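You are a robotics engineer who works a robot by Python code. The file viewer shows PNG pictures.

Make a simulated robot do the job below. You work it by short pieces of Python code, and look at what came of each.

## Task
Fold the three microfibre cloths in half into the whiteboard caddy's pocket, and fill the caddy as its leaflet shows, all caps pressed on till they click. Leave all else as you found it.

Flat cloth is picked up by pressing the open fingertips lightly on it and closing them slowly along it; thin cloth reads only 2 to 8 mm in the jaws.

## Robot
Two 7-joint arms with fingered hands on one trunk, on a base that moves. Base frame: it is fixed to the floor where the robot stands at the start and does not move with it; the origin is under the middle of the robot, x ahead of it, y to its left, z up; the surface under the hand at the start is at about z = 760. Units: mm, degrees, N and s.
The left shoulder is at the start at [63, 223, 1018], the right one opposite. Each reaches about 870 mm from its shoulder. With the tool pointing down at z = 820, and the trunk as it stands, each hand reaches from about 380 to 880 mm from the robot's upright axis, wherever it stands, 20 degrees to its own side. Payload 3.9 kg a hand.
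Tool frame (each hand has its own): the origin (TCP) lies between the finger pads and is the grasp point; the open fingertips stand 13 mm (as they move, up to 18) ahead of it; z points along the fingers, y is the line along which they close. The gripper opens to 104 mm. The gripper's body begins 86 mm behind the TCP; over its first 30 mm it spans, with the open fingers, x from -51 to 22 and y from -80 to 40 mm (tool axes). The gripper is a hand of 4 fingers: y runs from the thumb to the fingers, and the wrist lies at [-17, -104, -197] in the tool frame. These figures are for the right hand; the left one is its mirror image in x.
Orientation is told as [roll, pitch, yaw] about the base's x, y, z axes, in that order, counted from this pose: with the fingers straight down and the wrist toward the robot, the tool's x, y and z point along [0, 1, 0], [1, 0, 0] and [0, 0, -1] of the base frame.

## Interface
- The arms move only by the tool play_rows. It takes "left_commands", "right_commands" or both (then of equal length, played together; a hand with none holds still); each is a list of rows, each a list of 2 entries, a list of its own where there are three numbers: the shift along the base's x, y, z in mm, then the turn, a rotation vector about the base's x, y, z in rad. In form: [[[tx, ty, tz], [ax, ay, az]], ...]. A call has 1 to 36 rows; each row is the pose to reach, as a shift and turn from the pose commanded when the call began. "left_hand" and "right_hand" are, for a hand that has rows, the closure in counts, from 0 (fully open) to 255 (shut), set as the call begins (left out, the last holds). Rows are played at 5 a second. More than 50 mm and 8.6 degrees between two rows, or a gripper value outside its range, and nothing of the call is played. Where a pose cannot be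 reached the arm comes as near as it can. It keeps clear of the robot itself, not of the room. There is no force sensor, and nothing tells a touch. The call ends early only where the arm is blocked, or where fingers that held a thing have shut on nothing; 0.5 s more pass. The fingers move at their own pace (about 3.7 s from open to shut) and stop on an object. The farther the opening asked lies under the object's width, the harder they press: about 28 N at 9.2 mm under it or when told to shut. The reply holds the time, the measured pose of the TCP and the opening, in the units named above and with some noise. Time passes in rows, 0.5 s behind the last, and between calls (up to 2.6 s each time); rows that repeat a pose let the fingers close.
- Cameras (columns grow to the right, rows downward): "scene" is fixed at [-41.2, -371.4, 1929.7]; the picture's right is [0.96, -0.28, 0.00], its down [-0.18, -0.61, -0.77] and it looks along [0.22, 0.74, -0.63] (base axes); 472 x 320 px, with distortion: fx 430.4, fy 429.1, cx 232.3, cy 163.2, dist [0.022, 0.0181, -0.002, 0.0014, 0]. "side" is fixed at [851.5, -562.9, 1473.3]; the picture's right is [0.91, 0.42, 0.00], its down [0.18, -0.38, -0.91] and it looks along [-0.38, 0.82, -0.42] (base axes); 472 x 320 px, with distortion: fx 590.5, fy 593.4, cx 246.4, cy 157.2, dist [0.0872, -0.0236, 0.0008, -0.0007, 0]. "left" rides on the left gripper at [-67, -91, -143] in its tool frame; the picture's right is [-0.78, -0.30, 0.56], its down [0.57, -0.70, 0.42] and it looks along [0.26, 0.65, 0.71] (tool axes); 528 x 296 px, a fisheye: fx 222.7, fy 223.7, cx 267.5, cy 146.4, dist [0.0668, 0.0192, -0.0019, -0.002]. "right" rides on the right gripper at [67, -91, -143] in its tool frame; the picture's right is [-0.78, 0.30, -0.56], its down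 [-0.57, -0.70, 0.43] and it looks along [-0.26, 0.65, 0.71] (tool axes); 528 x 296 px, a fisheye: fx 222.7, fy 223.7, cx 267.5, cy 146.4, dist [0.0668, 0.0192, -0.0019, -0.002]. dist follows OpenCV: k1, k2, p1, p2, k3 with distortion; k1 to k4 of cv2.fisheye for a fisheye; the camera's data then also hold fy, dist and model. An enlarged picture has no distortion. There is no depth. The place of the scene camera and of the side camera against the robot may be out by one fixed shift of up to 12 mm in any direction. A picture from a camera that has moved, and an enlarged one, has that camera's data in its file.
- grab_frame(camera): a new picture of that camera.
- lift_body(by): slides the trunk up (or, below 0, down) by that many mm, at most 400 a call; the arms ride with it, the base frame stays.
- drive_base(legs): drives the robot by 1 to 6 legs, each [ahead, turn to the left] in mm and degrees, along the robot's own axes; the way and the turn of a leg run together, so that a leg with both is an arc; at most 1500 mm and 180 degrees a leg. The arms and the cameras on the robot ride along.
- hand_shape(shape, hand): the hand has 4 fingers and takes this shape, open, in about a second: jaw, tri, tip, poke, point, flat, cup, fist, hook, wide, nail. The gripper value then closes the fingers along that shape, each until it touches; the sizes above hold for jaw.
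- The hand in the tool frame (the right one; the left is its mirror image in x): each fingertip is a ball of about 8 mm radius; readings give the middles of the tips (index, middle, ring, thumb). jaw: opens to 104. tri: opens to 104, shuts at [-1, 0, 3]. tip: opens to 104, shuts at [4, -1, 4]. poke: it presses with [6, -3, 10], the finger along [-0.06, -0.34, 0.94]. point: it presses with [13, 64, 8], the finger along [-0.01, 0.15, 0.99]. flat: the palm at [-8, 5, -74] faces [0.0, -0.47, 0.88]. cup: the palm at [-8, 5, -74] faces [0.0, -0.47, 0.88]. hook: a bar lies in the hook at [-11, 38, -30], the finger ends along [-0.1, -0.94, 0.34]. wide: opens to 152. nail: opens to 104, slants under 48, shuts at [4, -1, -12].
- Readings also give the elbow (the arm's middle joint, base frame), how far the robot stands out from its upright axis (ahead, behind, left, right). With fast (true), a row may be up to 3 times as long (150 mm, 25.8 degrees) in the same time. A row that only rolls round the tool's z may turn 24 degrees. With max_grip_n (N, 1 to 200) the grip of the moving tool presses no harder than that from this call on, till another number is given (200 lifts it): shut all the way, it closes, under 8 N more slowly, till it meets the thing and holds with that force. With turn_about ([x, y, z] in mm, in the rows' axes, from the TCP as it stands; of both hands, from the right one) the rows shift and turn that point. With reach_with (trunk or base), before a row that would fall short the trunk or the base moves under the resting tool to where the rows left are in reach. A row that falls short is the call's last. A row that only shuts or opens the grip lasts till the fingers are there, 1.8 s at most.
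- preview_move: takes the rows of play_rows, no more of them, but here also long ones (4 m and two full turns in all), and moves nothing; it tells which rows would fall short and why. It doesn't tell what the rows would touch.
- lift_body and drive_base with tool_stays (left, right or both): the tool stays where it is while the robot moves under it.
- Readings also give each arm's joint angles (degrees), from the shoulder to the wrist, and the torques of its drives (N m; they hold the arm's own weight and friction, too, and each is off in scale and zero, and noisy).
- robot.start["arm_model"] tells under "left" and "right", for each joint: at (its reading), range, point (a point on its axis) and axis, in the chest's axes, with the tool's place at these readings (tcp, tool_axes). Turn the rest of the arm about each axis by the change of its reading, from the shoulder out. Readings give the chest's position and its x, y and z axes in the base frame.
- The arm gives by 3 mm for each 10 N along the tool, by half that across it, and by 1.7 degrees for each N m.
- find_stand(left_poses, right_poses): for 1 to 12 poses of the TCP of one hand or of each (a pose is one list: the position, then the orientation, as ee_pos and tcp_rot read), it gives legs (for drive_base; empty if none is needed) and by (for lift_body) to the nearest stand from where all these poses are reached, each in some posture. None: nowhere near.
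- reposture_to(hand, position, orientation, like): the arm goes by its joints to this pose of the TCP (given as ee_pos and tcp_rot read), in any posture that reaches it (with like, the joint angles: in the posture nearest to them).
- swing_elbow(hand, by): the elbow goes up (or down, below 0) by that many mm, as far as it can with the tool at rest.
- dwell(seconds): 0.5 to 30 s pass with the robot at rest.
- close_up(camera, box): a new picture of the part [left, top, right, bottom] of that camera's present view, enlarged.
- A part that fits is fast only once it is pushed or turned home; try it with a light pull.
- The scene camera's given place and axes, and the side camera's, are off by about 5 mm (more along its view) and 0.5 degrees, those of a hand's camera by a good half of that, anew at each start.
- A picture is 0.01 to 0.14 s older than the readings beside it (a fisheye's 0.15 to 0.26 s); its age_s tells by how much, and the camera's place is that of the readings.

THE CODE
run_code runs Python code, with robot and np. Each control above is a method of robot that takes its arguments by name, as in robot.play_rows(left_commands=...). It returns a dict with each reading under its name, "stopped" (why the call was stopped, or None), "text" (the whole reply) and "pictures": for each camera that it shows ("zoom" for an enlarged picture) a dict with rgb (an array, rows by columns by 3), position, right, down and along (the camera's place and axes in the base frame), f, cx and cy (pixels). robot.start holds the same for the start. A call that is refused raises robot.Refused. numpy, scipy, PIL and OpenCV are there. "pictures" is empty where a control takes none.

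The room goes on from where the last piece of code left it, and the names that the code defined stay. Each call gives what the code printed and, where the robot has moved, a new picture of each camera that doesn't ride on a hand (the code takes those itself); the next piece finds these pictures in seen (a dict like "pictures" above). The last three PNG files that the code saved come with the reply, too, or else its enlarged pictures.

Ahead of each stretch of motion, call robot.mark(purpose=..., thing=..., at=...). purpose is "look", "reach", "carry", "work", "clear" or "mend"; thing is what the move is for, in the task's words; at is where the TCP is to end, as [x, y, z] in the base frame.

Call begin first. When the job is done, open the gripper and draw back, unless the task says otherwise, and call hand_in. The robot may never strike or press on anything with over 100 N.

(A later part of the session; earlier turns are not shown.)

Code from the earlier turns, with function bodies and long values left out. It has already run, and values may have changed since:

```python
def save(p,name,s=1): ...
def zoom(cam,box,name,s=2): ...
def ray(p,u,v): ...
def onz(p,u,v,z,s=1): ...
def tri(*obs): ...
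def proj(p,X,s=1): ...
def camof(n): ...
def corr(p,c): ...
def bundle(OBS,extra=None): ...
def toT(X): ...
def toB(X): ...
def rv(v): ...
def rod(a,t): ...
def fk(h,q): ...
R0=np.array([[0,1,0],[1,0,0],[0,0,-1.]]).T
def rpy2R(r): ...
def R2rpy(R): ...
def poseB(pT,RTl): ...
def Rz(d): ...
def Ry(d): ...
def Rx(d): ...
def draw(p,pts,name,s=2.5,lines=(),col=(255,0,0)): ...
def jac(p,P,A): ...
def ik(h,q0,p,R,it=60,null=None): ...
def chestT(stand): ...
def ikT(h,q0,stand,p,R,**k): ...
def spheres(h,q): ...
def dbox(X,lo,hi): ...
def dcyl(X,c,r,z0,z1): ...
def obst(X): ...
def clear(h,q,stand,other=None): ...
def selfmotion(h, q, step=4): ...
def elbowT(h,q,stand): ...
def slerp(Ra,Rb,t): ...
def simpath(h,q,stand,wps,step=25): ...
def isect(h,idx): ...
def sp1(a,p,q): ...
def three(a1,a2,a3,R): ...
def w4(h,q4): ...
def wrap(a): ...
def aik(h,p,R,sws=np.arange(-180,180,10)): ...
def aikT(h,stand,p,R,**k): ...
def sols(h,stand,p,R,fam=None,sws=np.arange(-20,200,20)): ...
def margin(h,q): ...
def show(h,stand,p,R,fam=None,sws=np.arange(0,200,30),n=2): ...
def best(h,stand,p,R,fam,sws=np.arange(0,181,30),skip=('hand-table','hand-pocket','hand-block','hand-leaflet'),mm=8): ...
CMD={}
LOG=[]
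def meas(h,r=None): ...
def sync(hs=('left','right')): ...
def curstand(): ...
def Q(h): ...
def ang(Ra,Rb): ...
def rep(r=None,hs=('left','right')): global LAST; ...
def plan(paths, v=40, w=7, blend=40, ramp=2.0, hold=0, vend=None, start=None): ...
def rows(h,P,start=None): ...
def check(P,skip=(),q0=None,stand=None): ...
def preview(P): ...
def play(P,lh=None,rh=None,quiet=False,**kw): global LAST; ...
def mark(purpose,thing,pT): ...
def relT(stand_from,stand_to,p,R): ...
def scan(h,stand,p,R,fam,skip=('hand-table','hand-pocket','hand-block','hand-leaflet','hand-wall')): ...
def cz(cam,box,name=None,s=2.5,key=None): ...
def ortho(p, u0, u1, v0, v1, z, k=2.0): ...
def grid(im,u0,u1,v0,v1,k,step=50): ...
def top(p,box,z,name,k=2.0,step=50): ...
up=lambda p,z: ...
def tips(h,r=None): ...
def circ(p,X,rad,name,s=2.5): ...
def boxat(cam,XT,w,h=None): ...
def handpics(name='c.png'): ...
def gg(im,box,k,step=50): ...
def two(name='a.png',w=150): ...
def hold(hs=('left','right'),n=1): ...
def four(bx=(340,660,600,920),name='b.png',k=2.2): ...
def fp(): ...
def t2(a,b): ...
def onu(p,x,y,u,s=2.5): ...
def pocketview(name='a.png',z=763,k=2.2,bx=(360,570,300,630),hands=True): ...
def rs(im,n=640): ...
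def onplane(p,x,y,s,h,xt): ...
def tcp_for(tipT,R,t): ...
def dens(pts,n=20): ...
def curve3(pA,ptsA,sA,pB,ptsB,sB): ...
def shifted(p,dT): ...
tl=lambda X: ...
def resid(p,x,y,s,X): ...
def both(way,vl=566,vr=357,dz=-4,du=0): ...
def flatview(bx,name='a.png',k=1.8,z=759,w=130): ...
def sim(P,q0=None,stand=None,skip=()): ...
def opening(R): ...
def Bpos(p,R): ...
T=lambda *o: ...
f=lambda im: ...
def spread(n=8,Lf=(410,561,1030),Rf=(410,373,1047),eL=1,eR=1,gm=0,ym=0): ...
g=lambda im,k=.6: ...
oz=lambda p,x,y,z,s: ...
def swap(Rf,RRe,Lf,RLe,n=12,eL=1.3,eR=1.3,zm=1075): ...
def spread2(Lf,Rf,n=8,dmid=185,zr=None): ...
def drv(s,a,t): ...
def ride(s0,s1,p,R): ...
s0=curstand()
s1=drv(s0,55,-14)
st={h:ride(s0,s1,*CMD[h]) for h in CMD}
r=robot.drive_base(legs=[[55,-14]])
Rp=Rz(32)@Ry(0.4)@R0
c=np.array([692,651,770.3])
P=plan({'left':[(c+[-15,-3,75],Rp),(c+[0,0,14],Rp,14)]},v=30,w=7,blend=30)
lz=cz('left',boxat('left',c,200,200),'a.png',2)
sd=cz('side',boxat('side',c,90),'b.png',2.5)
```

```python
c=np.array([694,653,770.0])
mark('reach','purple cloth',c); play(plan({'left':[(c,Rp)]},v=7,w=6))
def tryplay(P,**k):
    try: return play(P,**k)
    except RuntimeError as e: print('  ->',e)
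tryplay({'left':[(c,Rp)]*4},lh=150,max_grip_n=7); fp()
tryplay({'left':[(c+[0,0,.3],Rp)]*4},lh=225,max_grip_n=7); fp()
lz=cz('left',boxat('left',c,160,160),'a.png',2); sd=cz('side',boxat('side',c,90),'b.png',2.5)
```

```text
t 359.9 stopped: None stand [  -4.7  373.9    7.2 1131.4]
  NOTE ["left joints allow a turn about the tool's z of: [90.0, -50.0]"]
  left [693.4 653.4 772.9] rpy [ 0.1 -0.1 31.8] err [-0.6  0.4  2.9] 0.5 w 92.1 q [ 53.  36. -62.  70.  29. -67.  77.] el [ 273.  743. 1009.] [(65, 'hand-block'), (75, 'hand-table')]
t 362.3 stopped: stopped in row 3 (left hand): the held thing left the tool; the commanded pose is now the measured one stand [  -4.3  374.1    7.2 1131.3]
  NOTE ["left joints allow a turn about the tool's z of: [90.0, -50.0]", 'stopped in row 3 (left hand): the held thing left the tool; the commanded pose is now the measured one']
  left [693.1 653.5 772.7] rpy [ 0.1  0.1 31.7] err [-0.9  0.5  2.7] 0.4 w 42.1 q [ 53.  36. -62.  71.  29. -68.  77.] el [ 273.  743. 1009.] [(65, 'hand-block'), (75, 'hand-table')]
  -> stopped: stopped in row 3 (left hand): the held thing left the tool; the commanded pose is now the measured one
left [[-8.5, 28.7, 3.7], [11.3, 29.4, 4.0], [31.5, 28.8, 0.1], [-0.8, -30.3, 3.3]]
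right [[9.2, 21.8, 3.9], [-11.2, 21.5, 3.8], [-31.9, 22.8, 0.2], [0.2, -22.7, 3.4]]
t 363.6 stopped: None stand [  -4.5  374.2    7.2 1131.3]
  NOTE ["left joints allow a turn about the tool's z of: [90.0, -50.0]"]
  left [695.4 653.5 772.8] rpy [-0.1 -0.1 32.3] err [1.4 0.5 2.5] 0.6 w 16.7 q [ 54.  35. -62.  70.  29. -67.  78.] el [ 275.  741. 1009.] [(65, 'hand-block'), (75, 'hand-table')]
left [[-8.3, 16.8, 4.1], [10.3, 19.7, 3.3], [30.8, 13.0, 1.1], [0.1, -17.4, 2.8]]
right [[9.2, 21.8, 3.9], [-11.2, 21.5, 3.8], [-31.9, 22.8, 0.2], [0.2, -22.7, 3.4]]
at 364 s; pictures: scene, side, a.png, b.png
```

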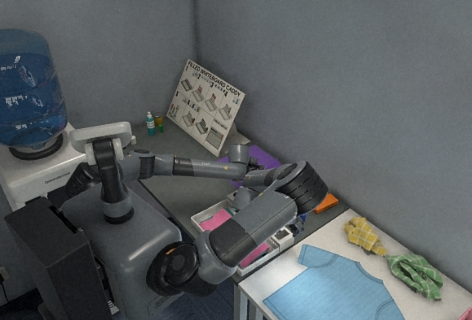

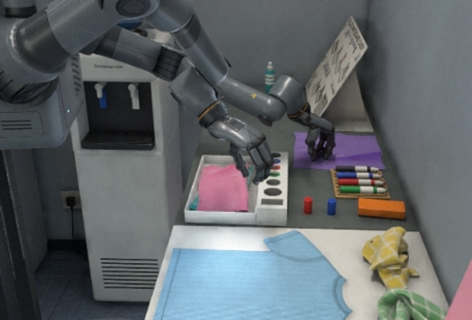

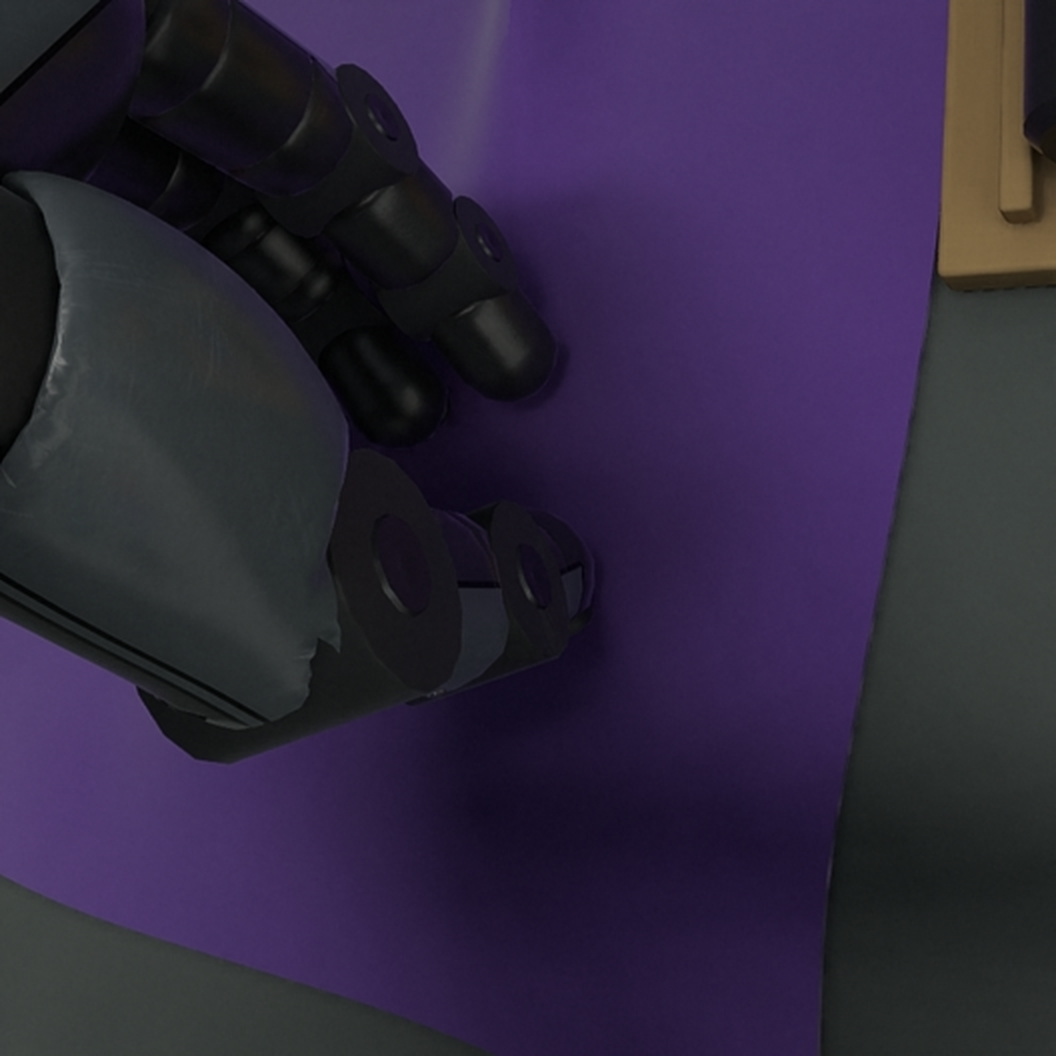

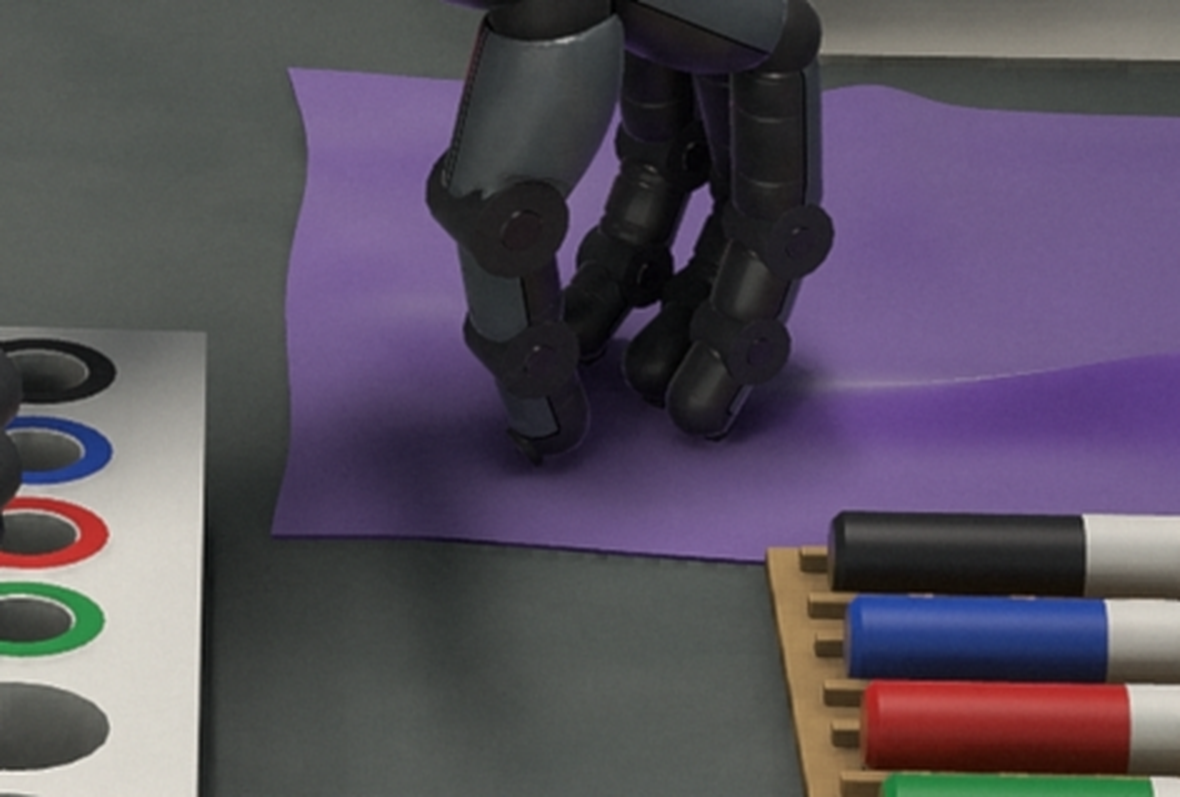

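```python
p0,R_0=CMD['left']
Rp=Rz(12)@Ry(-1.1)@R0; c=np.array([696,646,771.0])
mark('mend','purple cloth',c)
P=plan({'left':[(p0+[0,0,16],R_0),(c+[0,0,16],Rp)]},v=10,w=5,blend=8); n=len(P['left'])
P['left']=P['left']+[(c+[0,0,16],Rp)]*max(0,11-n)
tryplay(P,lh=42,max_grip_n=14)
play(plan({'left':[(c,Rp)]},v=7,w=6)); fp()
sd=cz('side',boxat('side',c,90),'b.png',2.5)
```

```text
t 366.5 stopped: None stand [  -4.   374.2    7.2 1131.3]
  NOTE ["left joints allow a turn about the tool's z of: [70.0, -70.0]"]
  left [696.6 645.5 785.7] rpy [-0.  -1.2 12. ] err [ 0.6 -0.5 -1.3] 0.1 w 88.8 q [ 52.  41. -61.  76.  34. -56.  59.] el [ 262.  766. 1017.] [(78, 'hand-block'), (88, 'hand-table')]
t 367.4 stopped: None stand [  -4.4  374.1    7.2 1131.4]
  NOTE ["left joints allow a turn about the tool's z of: [70.0, -70.0]"]
  left [696.9 645.2 771.8] rpy [-0.  -1.2 12. ] err [ 0.9 -0.8  0.8] 0.1 w 88.8 q [ 52.  40. -61.  74.  34. -55.  59.] el [ 262.  761. 1011.] [(65, 'hand-block'), (74, 'hand-table')]
left [[-11.3, 50.5, 3.4], [11.0, 50.5, 4.6], [34.0, 51.2, 0.2], [0.1, -52.3, 3.3]]
right [[9.2, 21.8, 3.9], [-11.2, 21.5, 3.8], [-31.9, 22.8, 0.2], [0.2, -22.7, 3.4]]
at 367 s; pictures: scene, side, b.png
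```

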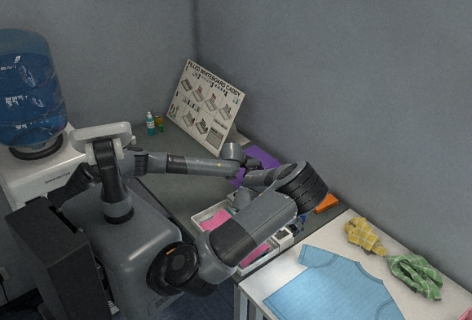

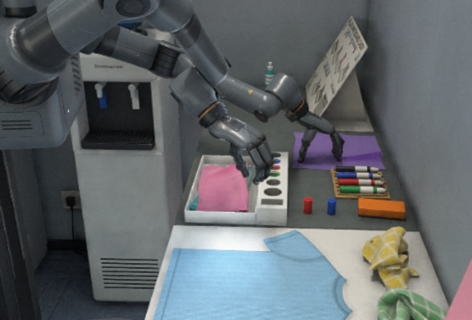

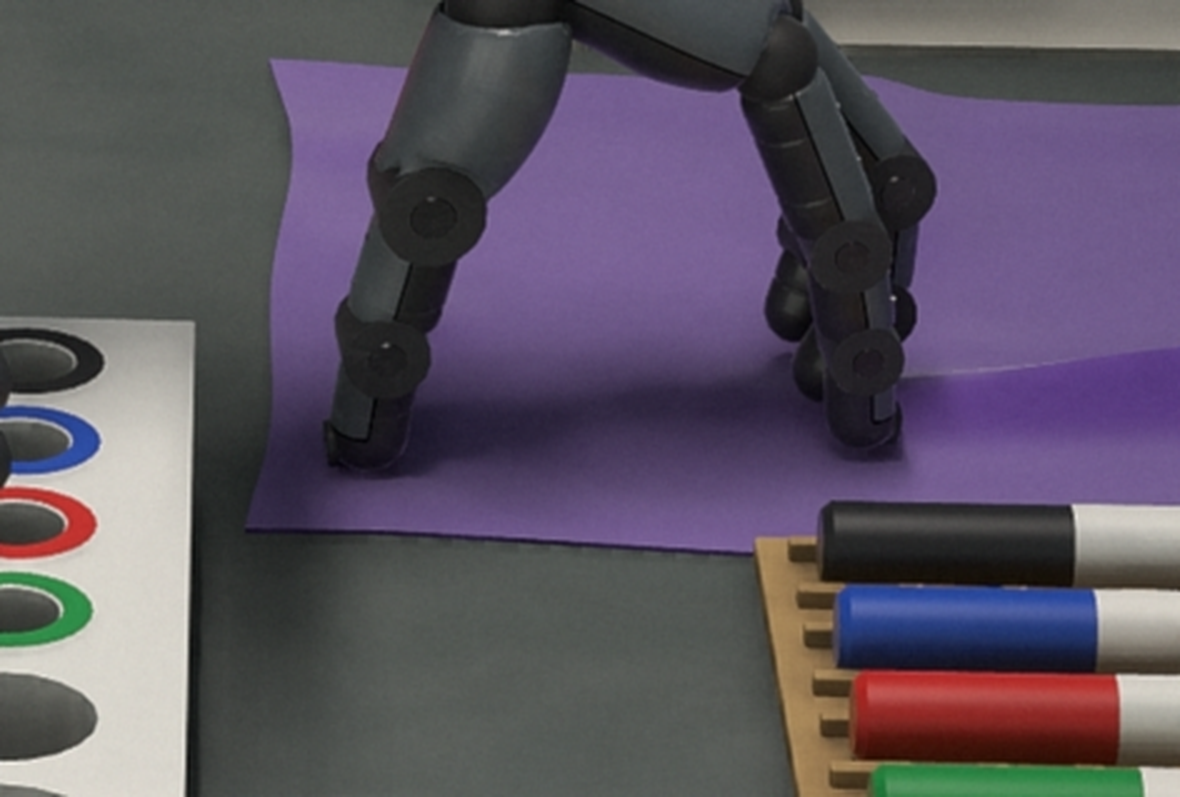

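```python
c=np.array([696,646,770.6])
mark('reach','purple cloth',c)
tryplay({'left':[(c,Rp)]*3},lh=88,max_grip_n=7); fp()
sd=cz('side',boxat('side',np.array([696,646,771.0]),90),'b.png',2.5)
```

```text
t 369.1 stopped: stopped in row 3 (left hand): the held thing left the tool; the commanded pose is now the measured one stand [  -4.6  373.9    7.2 1131.3]
  NOTE ["left joints allow a turn about the tool's z of: [70.0, -70.0]", 'stopped in row 3 (left hand): the held thing left the tool; the commanded pose is now the measured one']
  left [696.9 645.  771.5] rpy [ 0.  -1.1 12. ] err [ 0.9 -1.   0.9] 0.0 w 66.4 q [ 52.  40. -61.  74.  34. -55.  59.] el [ 262.  761. 1011.] [(65, 'hand-block'), (74, 'hand-table')]
  -> stopped: stopped in row 3 (left hand): the held thing left the tool; the commanded pose is now the measured one
left [[-10.9, 42.5, 4.0], [11.4, 41.3, 3.7], [33.2, 40.8, -0.2], [0.0, -43.0, 2.2]]
right [[9.2, 21.8, 3.9], [-11.2, 21.5, 3.8], [-31.9, 22.8, 0.2], [0.2, -22.7, 3.4]]
at 369 s; pictures: scene, side, b.png
```

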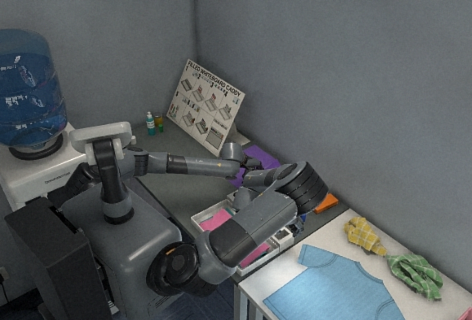

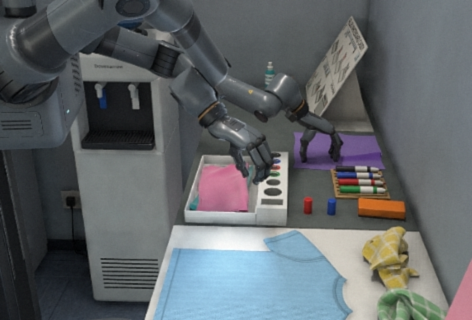

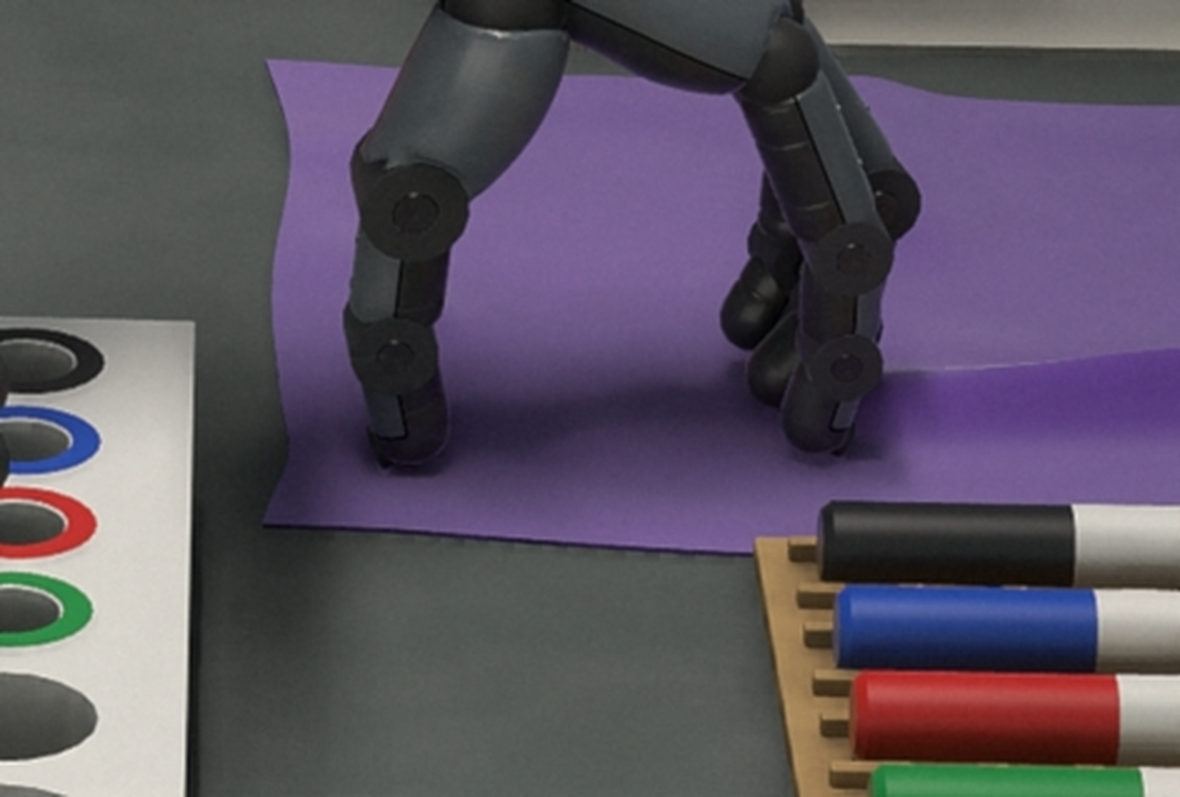

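```python
c=np.array([696,646,770.2])
tryplay({'left':[(c,Rp)]*4},lh=160,max_grip_n=7); fp()
sd=cz('side',boxat('side',np.array([696,646,771.0]),90),'b.png',2.5)
```

```text
t 370.4 stopped: None stand [  -5.3  373.7    7.2 1131.1]
  NOTE ["left joints allow a turn about the tool's z of: [70.0, -70.0]"]
  left [695.  644.9 772.3] rpy [ 0.  -0.9 11.9] err [-1.  -1.1  2.1] 0.2 w 46.4 q [ 52.  40. -61.  74.  34. -55.  59.] el [ 261.  762. 1011.] [(65, 'hand-block'), (74, 'hand-table')]
left [[-9.1, 25.7, 4.5], [10.9, 27.6, 3.6], [32.2, 25.5, -0.6], [-0.5, -36.8, 3.6]]
right [[9.2, 21.8, 3.9], [-11.2, 21.5, 3.8], [-31.9, 22.8, 0.2], [0.2, -22.7, 3.4]]
at 370 s; pictures: scene, side, b.png
```

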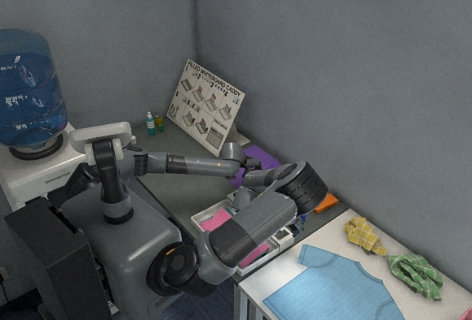

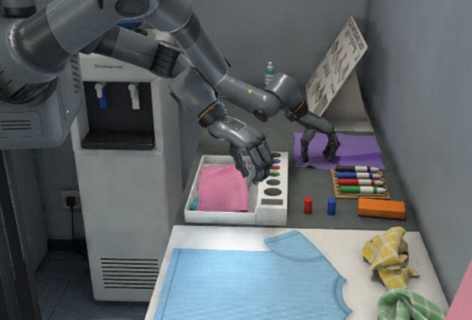

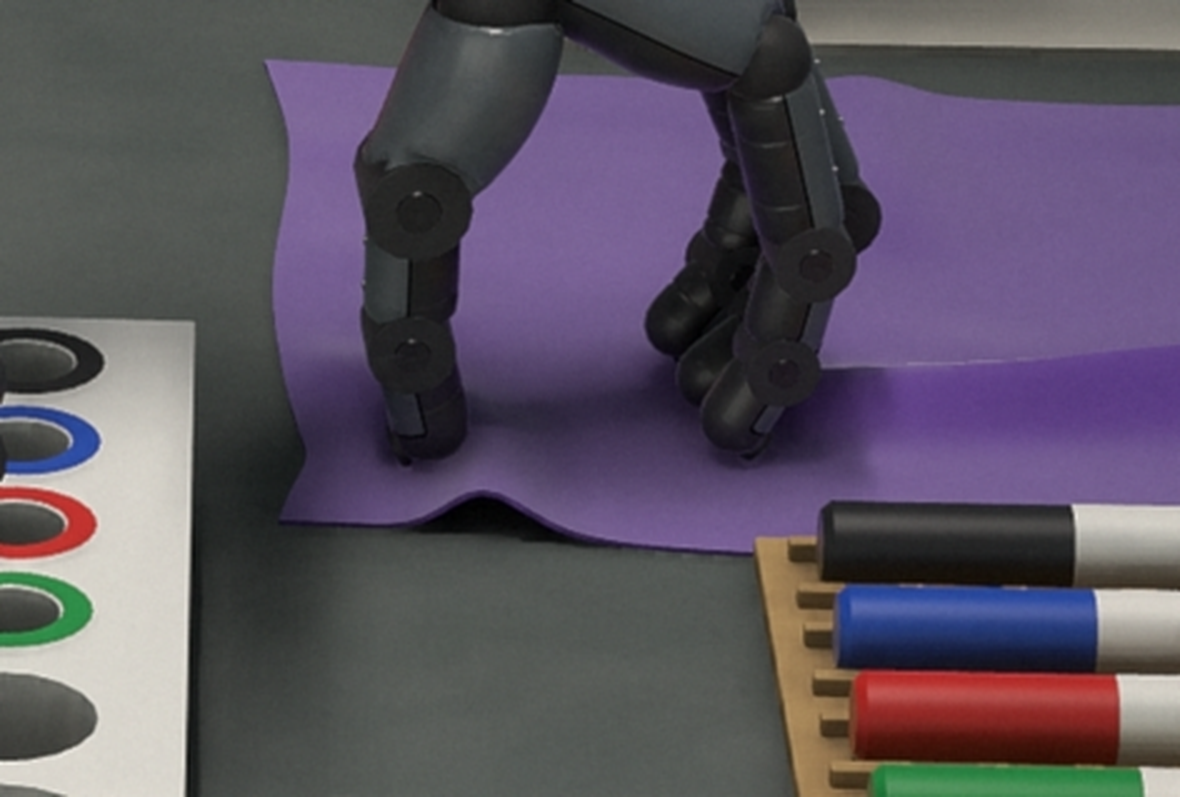

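```python
c=np.array([697,646,770.6]); Rp=Rz(12)@Ry(-0.7)@R0
tryplay({'left':[(c,Rp)]*4},lh=205,max_grip_n=12); fp()
sd=cz('side',boxat('side',np.array([696,646,771.0]),90),'b.png',2.5); lz=cz('left',boxat('left',c,140,140),'a.png',2)
```

```text
t 372.4 stopped: None stand [  -3.9  374.3    7.2 1131.3]
  NOTE ["left joints allow a turn about the tool's z of: [70.0, -70.0]"]
  left [697.6 646.3 770. ] rpy [ 0.  -0.7 11.9] err [ 0.6  0.3 -0.6] 0.1 w 20.8 q [ 52.  39. -61.  73.  34. -55.  58.] el [ 263.  760. 1011.] [(65, 'hand-block'), (72, 'hand-table')]
left [[-8.4, 8.8, 2.0], [11.2, 15.3, 2.8], [30.8, 13.1, 0.4], [-0.7, -13.2, -0.1]]
right [[9.2, 21.8, 3.9], [-11.2, 21.5, 3.8], [-31.9, 22.8, 0.2], [0.2, -22.7, 3.4]]
at 373 s; pictures: scene, side, b.png, a.png
```

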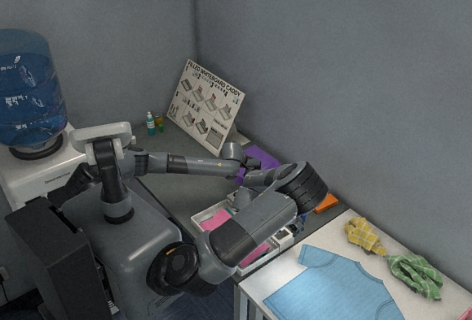

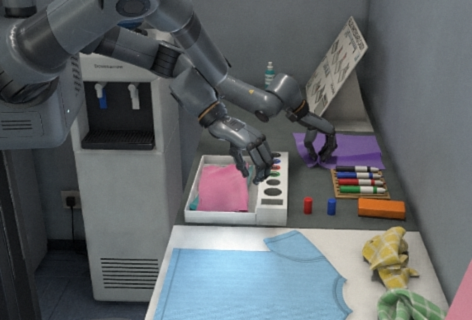

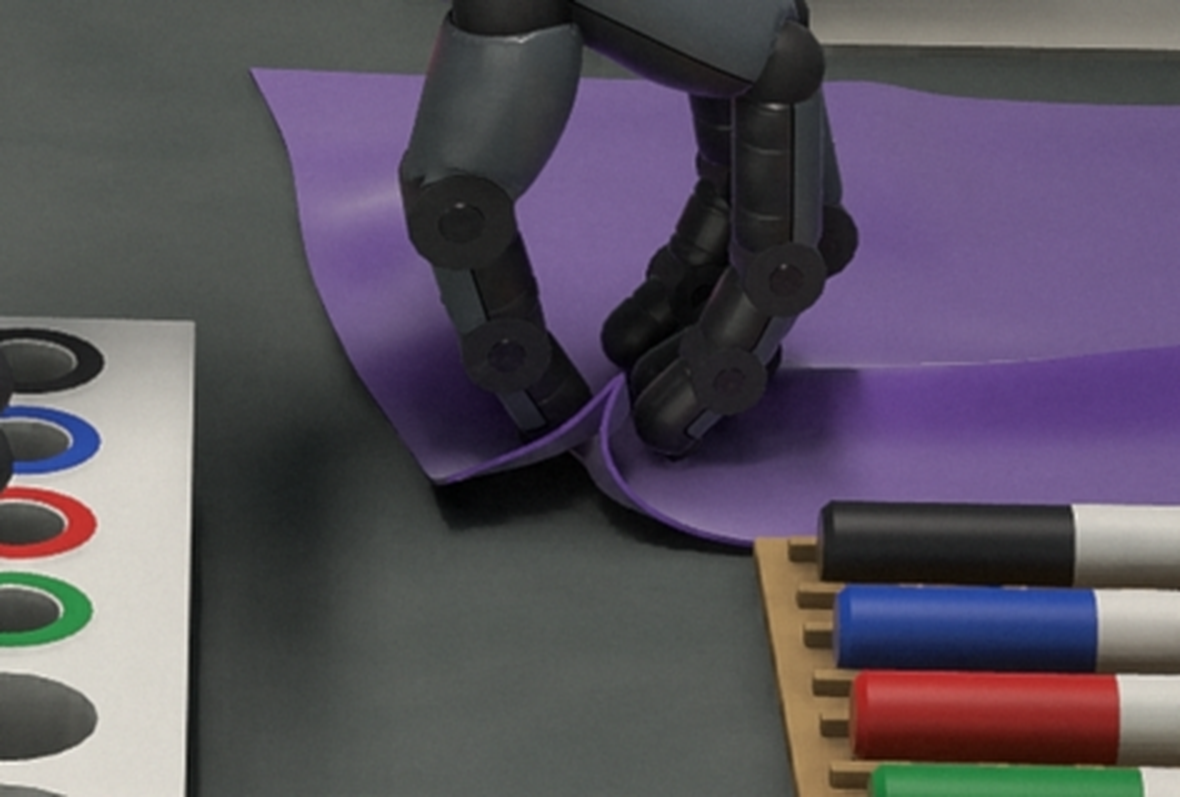

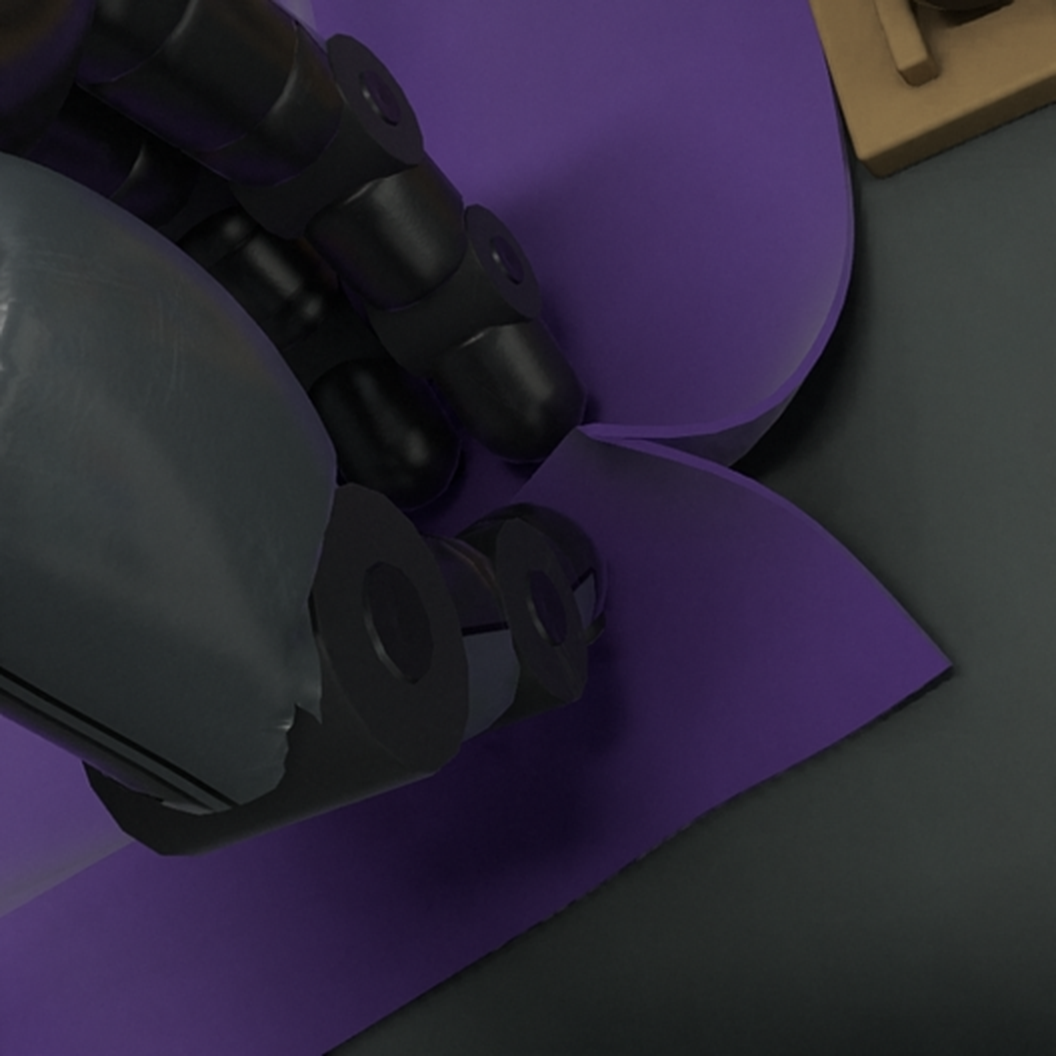

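```python
ap,e=T((lz,582,428,2),(sd,622,375,2.5)); print(ap,e); p,R=meas('left'); print(R.T@(ap-p-[2.5,1,0]))
print('corner',T((lz,951,667,2),(sd,436,483,2.5)))
for t in tips('left'): print(toT(t).round(1),'left px',(proj(lz,t)[0]+.5)*2,'side px',(proj(sd,t)[0]+.5)*2.5)
for px in[(582,428),(550,465),(520,497)]: print([toT(onu(lz,*px,u_,2)).round(0) if False else onu(lz,*px,u_,2).round(0) for u_ in(692,697,702)])
rz=cz('right',boxat('right',c,60,60),'a.png',2); sd2=cz('side',boxat('side',c,40),'b.png',2.5); sc=cz('scene',boxat('scene',c,50),'c.png',2.5)
```

```text
[698.9 633.  781.1] [2.5, 2.5]
[-13.8  -4.  -11.1]
corner (array([662.1, 602.5, 772.1]), [0.9, 0.9])
[708.  639.9 768.1] left px [568.4 400.7] side px [651.1 425. ]
[710.3 660.5 767.4] left px [434.6 445.2] side px [655.5 386.5]
[704.1 679.2 769.8] left px [311.7 533.7] side px [621.  338.7]
[684.8 642.9 769.9] left px [566.6 586.5] side px [540.1 409. ]
[array([692., 628., 788.]), array([697., 633., 780.]), array([702., 637., 771.])]
[array([692., 635., 784.]), array([697., 640., 775.]), array([702., 645., 766.])]
[array([692., 641., 780.]), array([697., 647., 771.]), array([702., 652., 761.])]
at 373 s; pictures: a.png, b.png, c.png
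```

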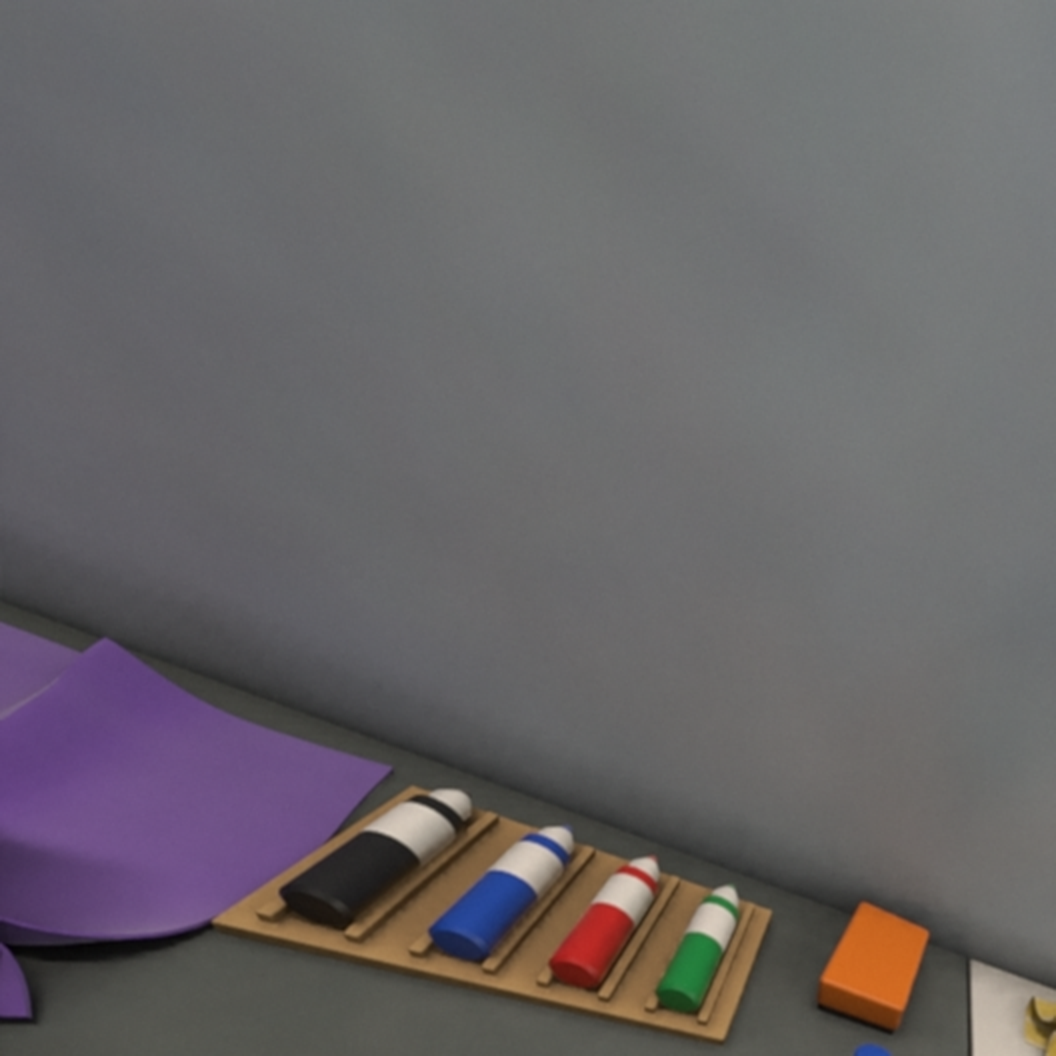

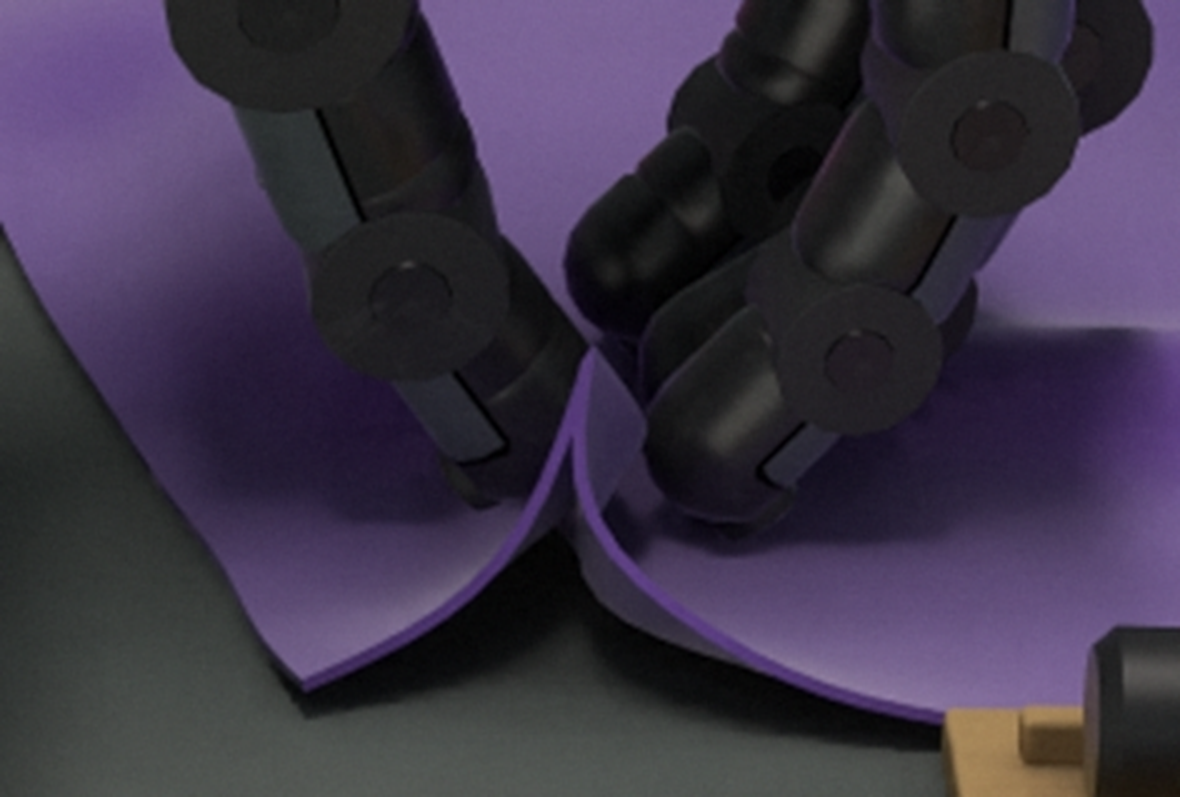

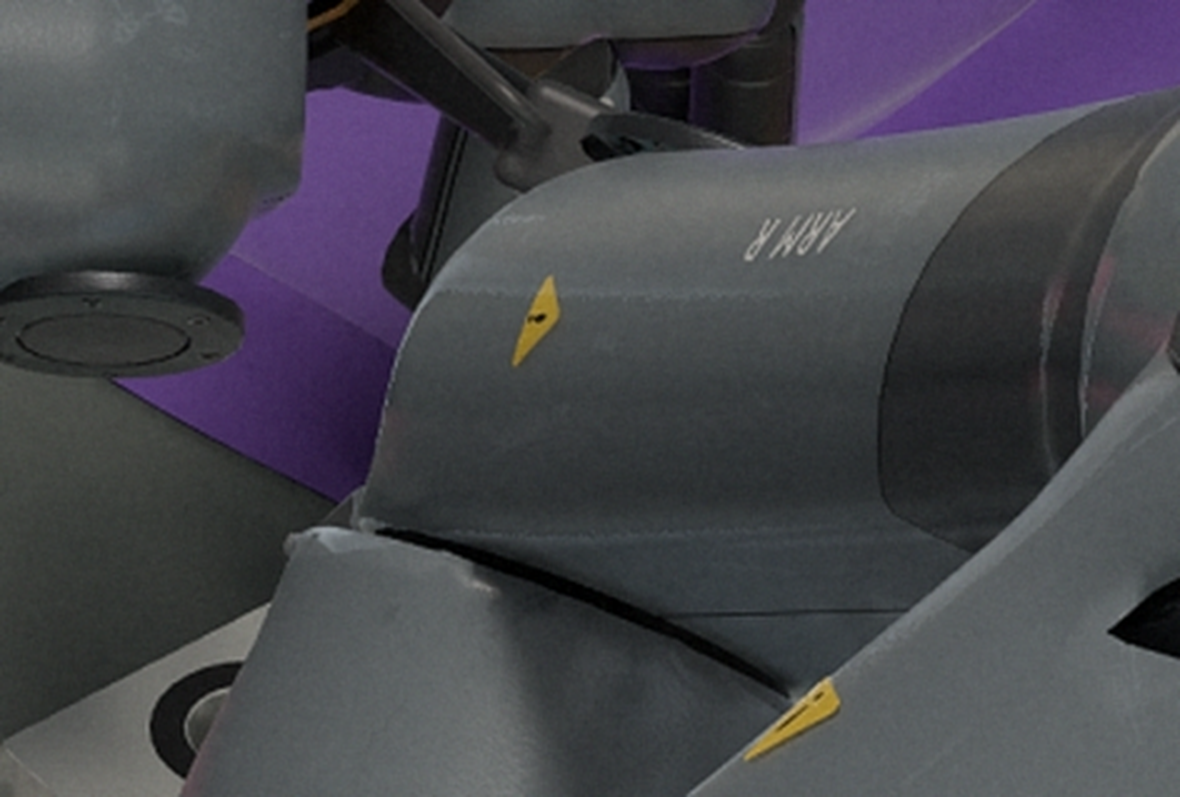

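```python
tryplay({'left':[(c,Rp)]*3},lh=255,max_grip_n=14); fp()
mark('carry','purple cloth',c+[0,8,45])
tryplay(plan({'left':[(c+[2,10,45],Rp)]},v=10,w=5)); fp()
sd=cz('side',boxat('side',np.array([696,646,791.0]),90),'b.png',2.5); lz=cz('left',boxat('left',c+[2,10,45],140,140),'a.png',2)
```

```text
t 373.6 stopped: None stand [  -4.4  374.2    7.2 1131.3]
  NOTE ["left joints allow a turn about the tool's z of: [70.0, -70.0]"]
  left [697.5 646.  771.2] rpy [-0.1 -0.7 11.9] err [ 0.5 -0.   0.6] 0.1 w 3.0 q [ 52.  40. -61.  73.  34. -55.  58.] el [ 263.  760. 1012.] [(66, 'hand-block'), (73, 'hand-table')]
left [[-6.9, 3.6, 2.7], [11.2, 2.9, 2.3], [29.5, 1.5, 1.2], [-0.4, -6.7, -0.7]]
right [[9.2, 21.8, 3.9], [-11.2, 21.5, 3.8], [-31.9, 22.8, 0.2], [0.2, -22.7, 3.4]]
t 375.4 stopped: None stand [  -4.1  374.4    7.2 1131.3]
  NOTE ["left joints allow a turn about the tool's z of: [70.0, -70.0]"]
  left [699.1 657.  814.8] rpy [-0.1 -0.7 12. ] err [ 0.1  1.  -0.8] 0.1 w 1.6 q [ 54.  43. -58.  78.  38. -59.  56.] el [ 263.  773. 1028.] [(109, 'hand-block'), (117, 'hand-table')]
left [[-6.9, 3.6, 2.7], [10.6, 2.3, 2.4], [30.9, 3.6, 0.9], [0.4, -7.3, 0.6]]
right [[9.2, 21.8, 3.9], [-11.2, 21.5, 3.8], [-31.9, 22.8, 0.2], [0.2, -22.7, 3.4]]
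at 375 s; pictures: scene, side, b.png, a.png
```

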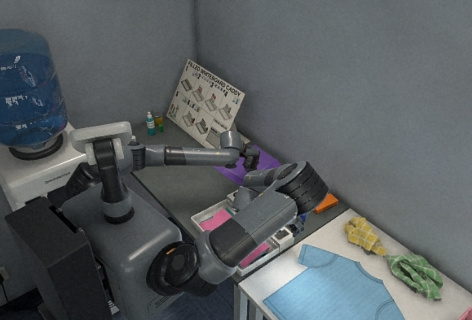

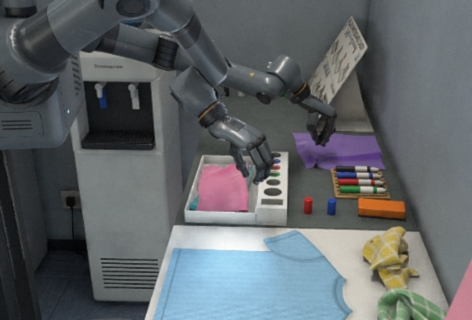

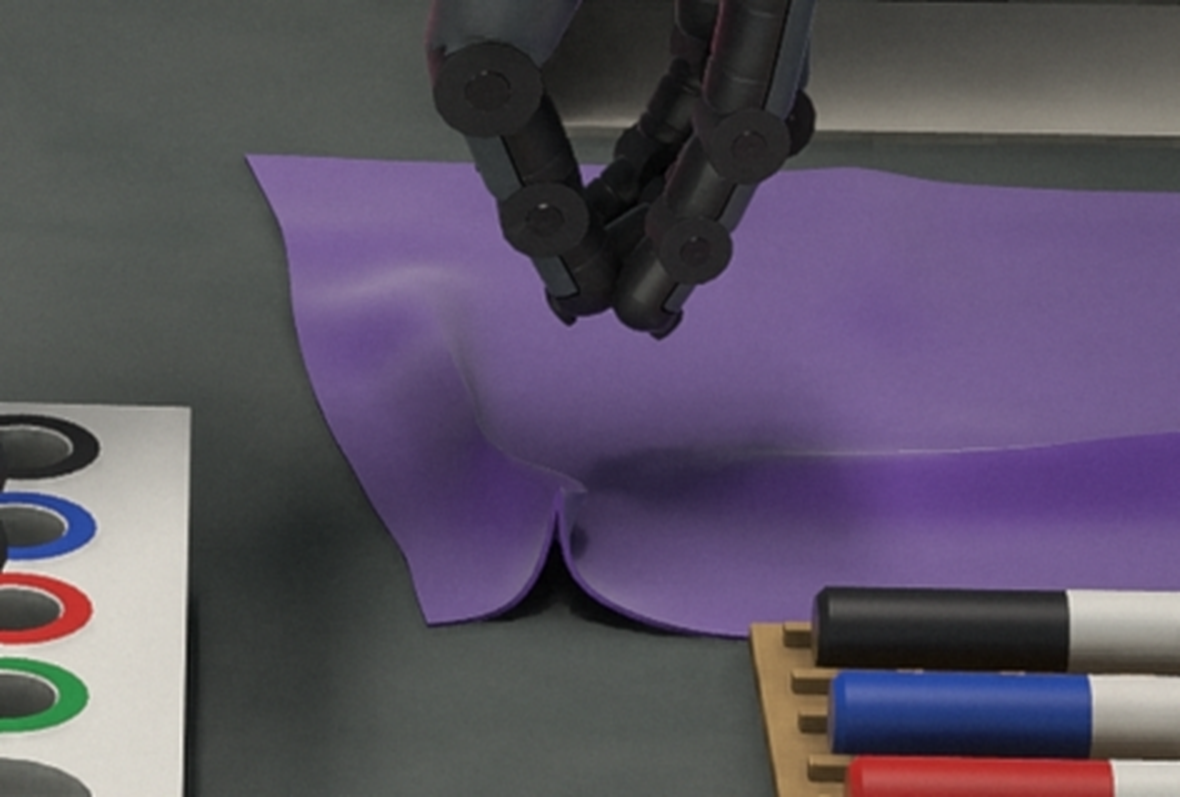

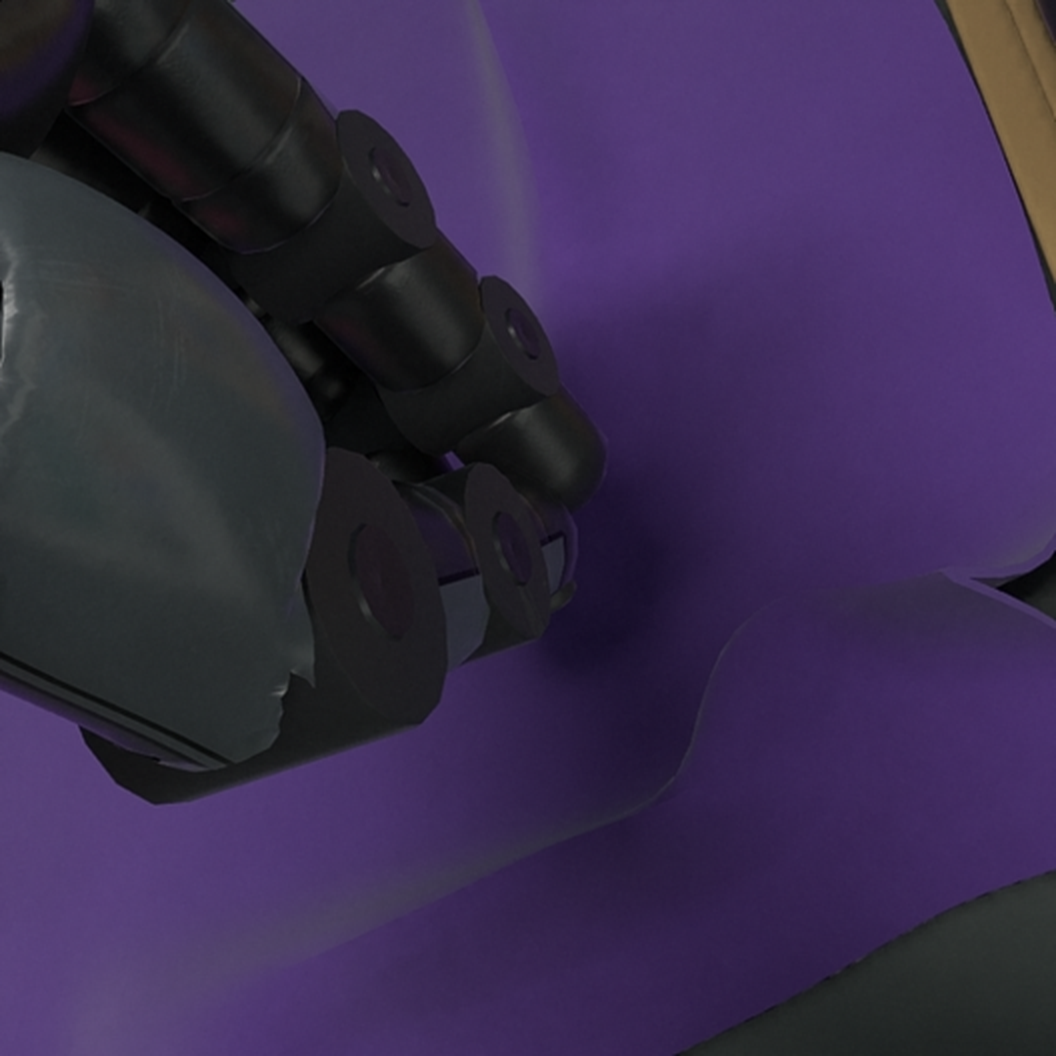

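```python
lz=cz('left',boxat('left',[690,630,775],110,110),'a.png',2); sd=cz('side',boxat('side',[690,630,775],45),'b.png',2.5)
```

```text
at 375 s; pictures: a.png, b.png
```

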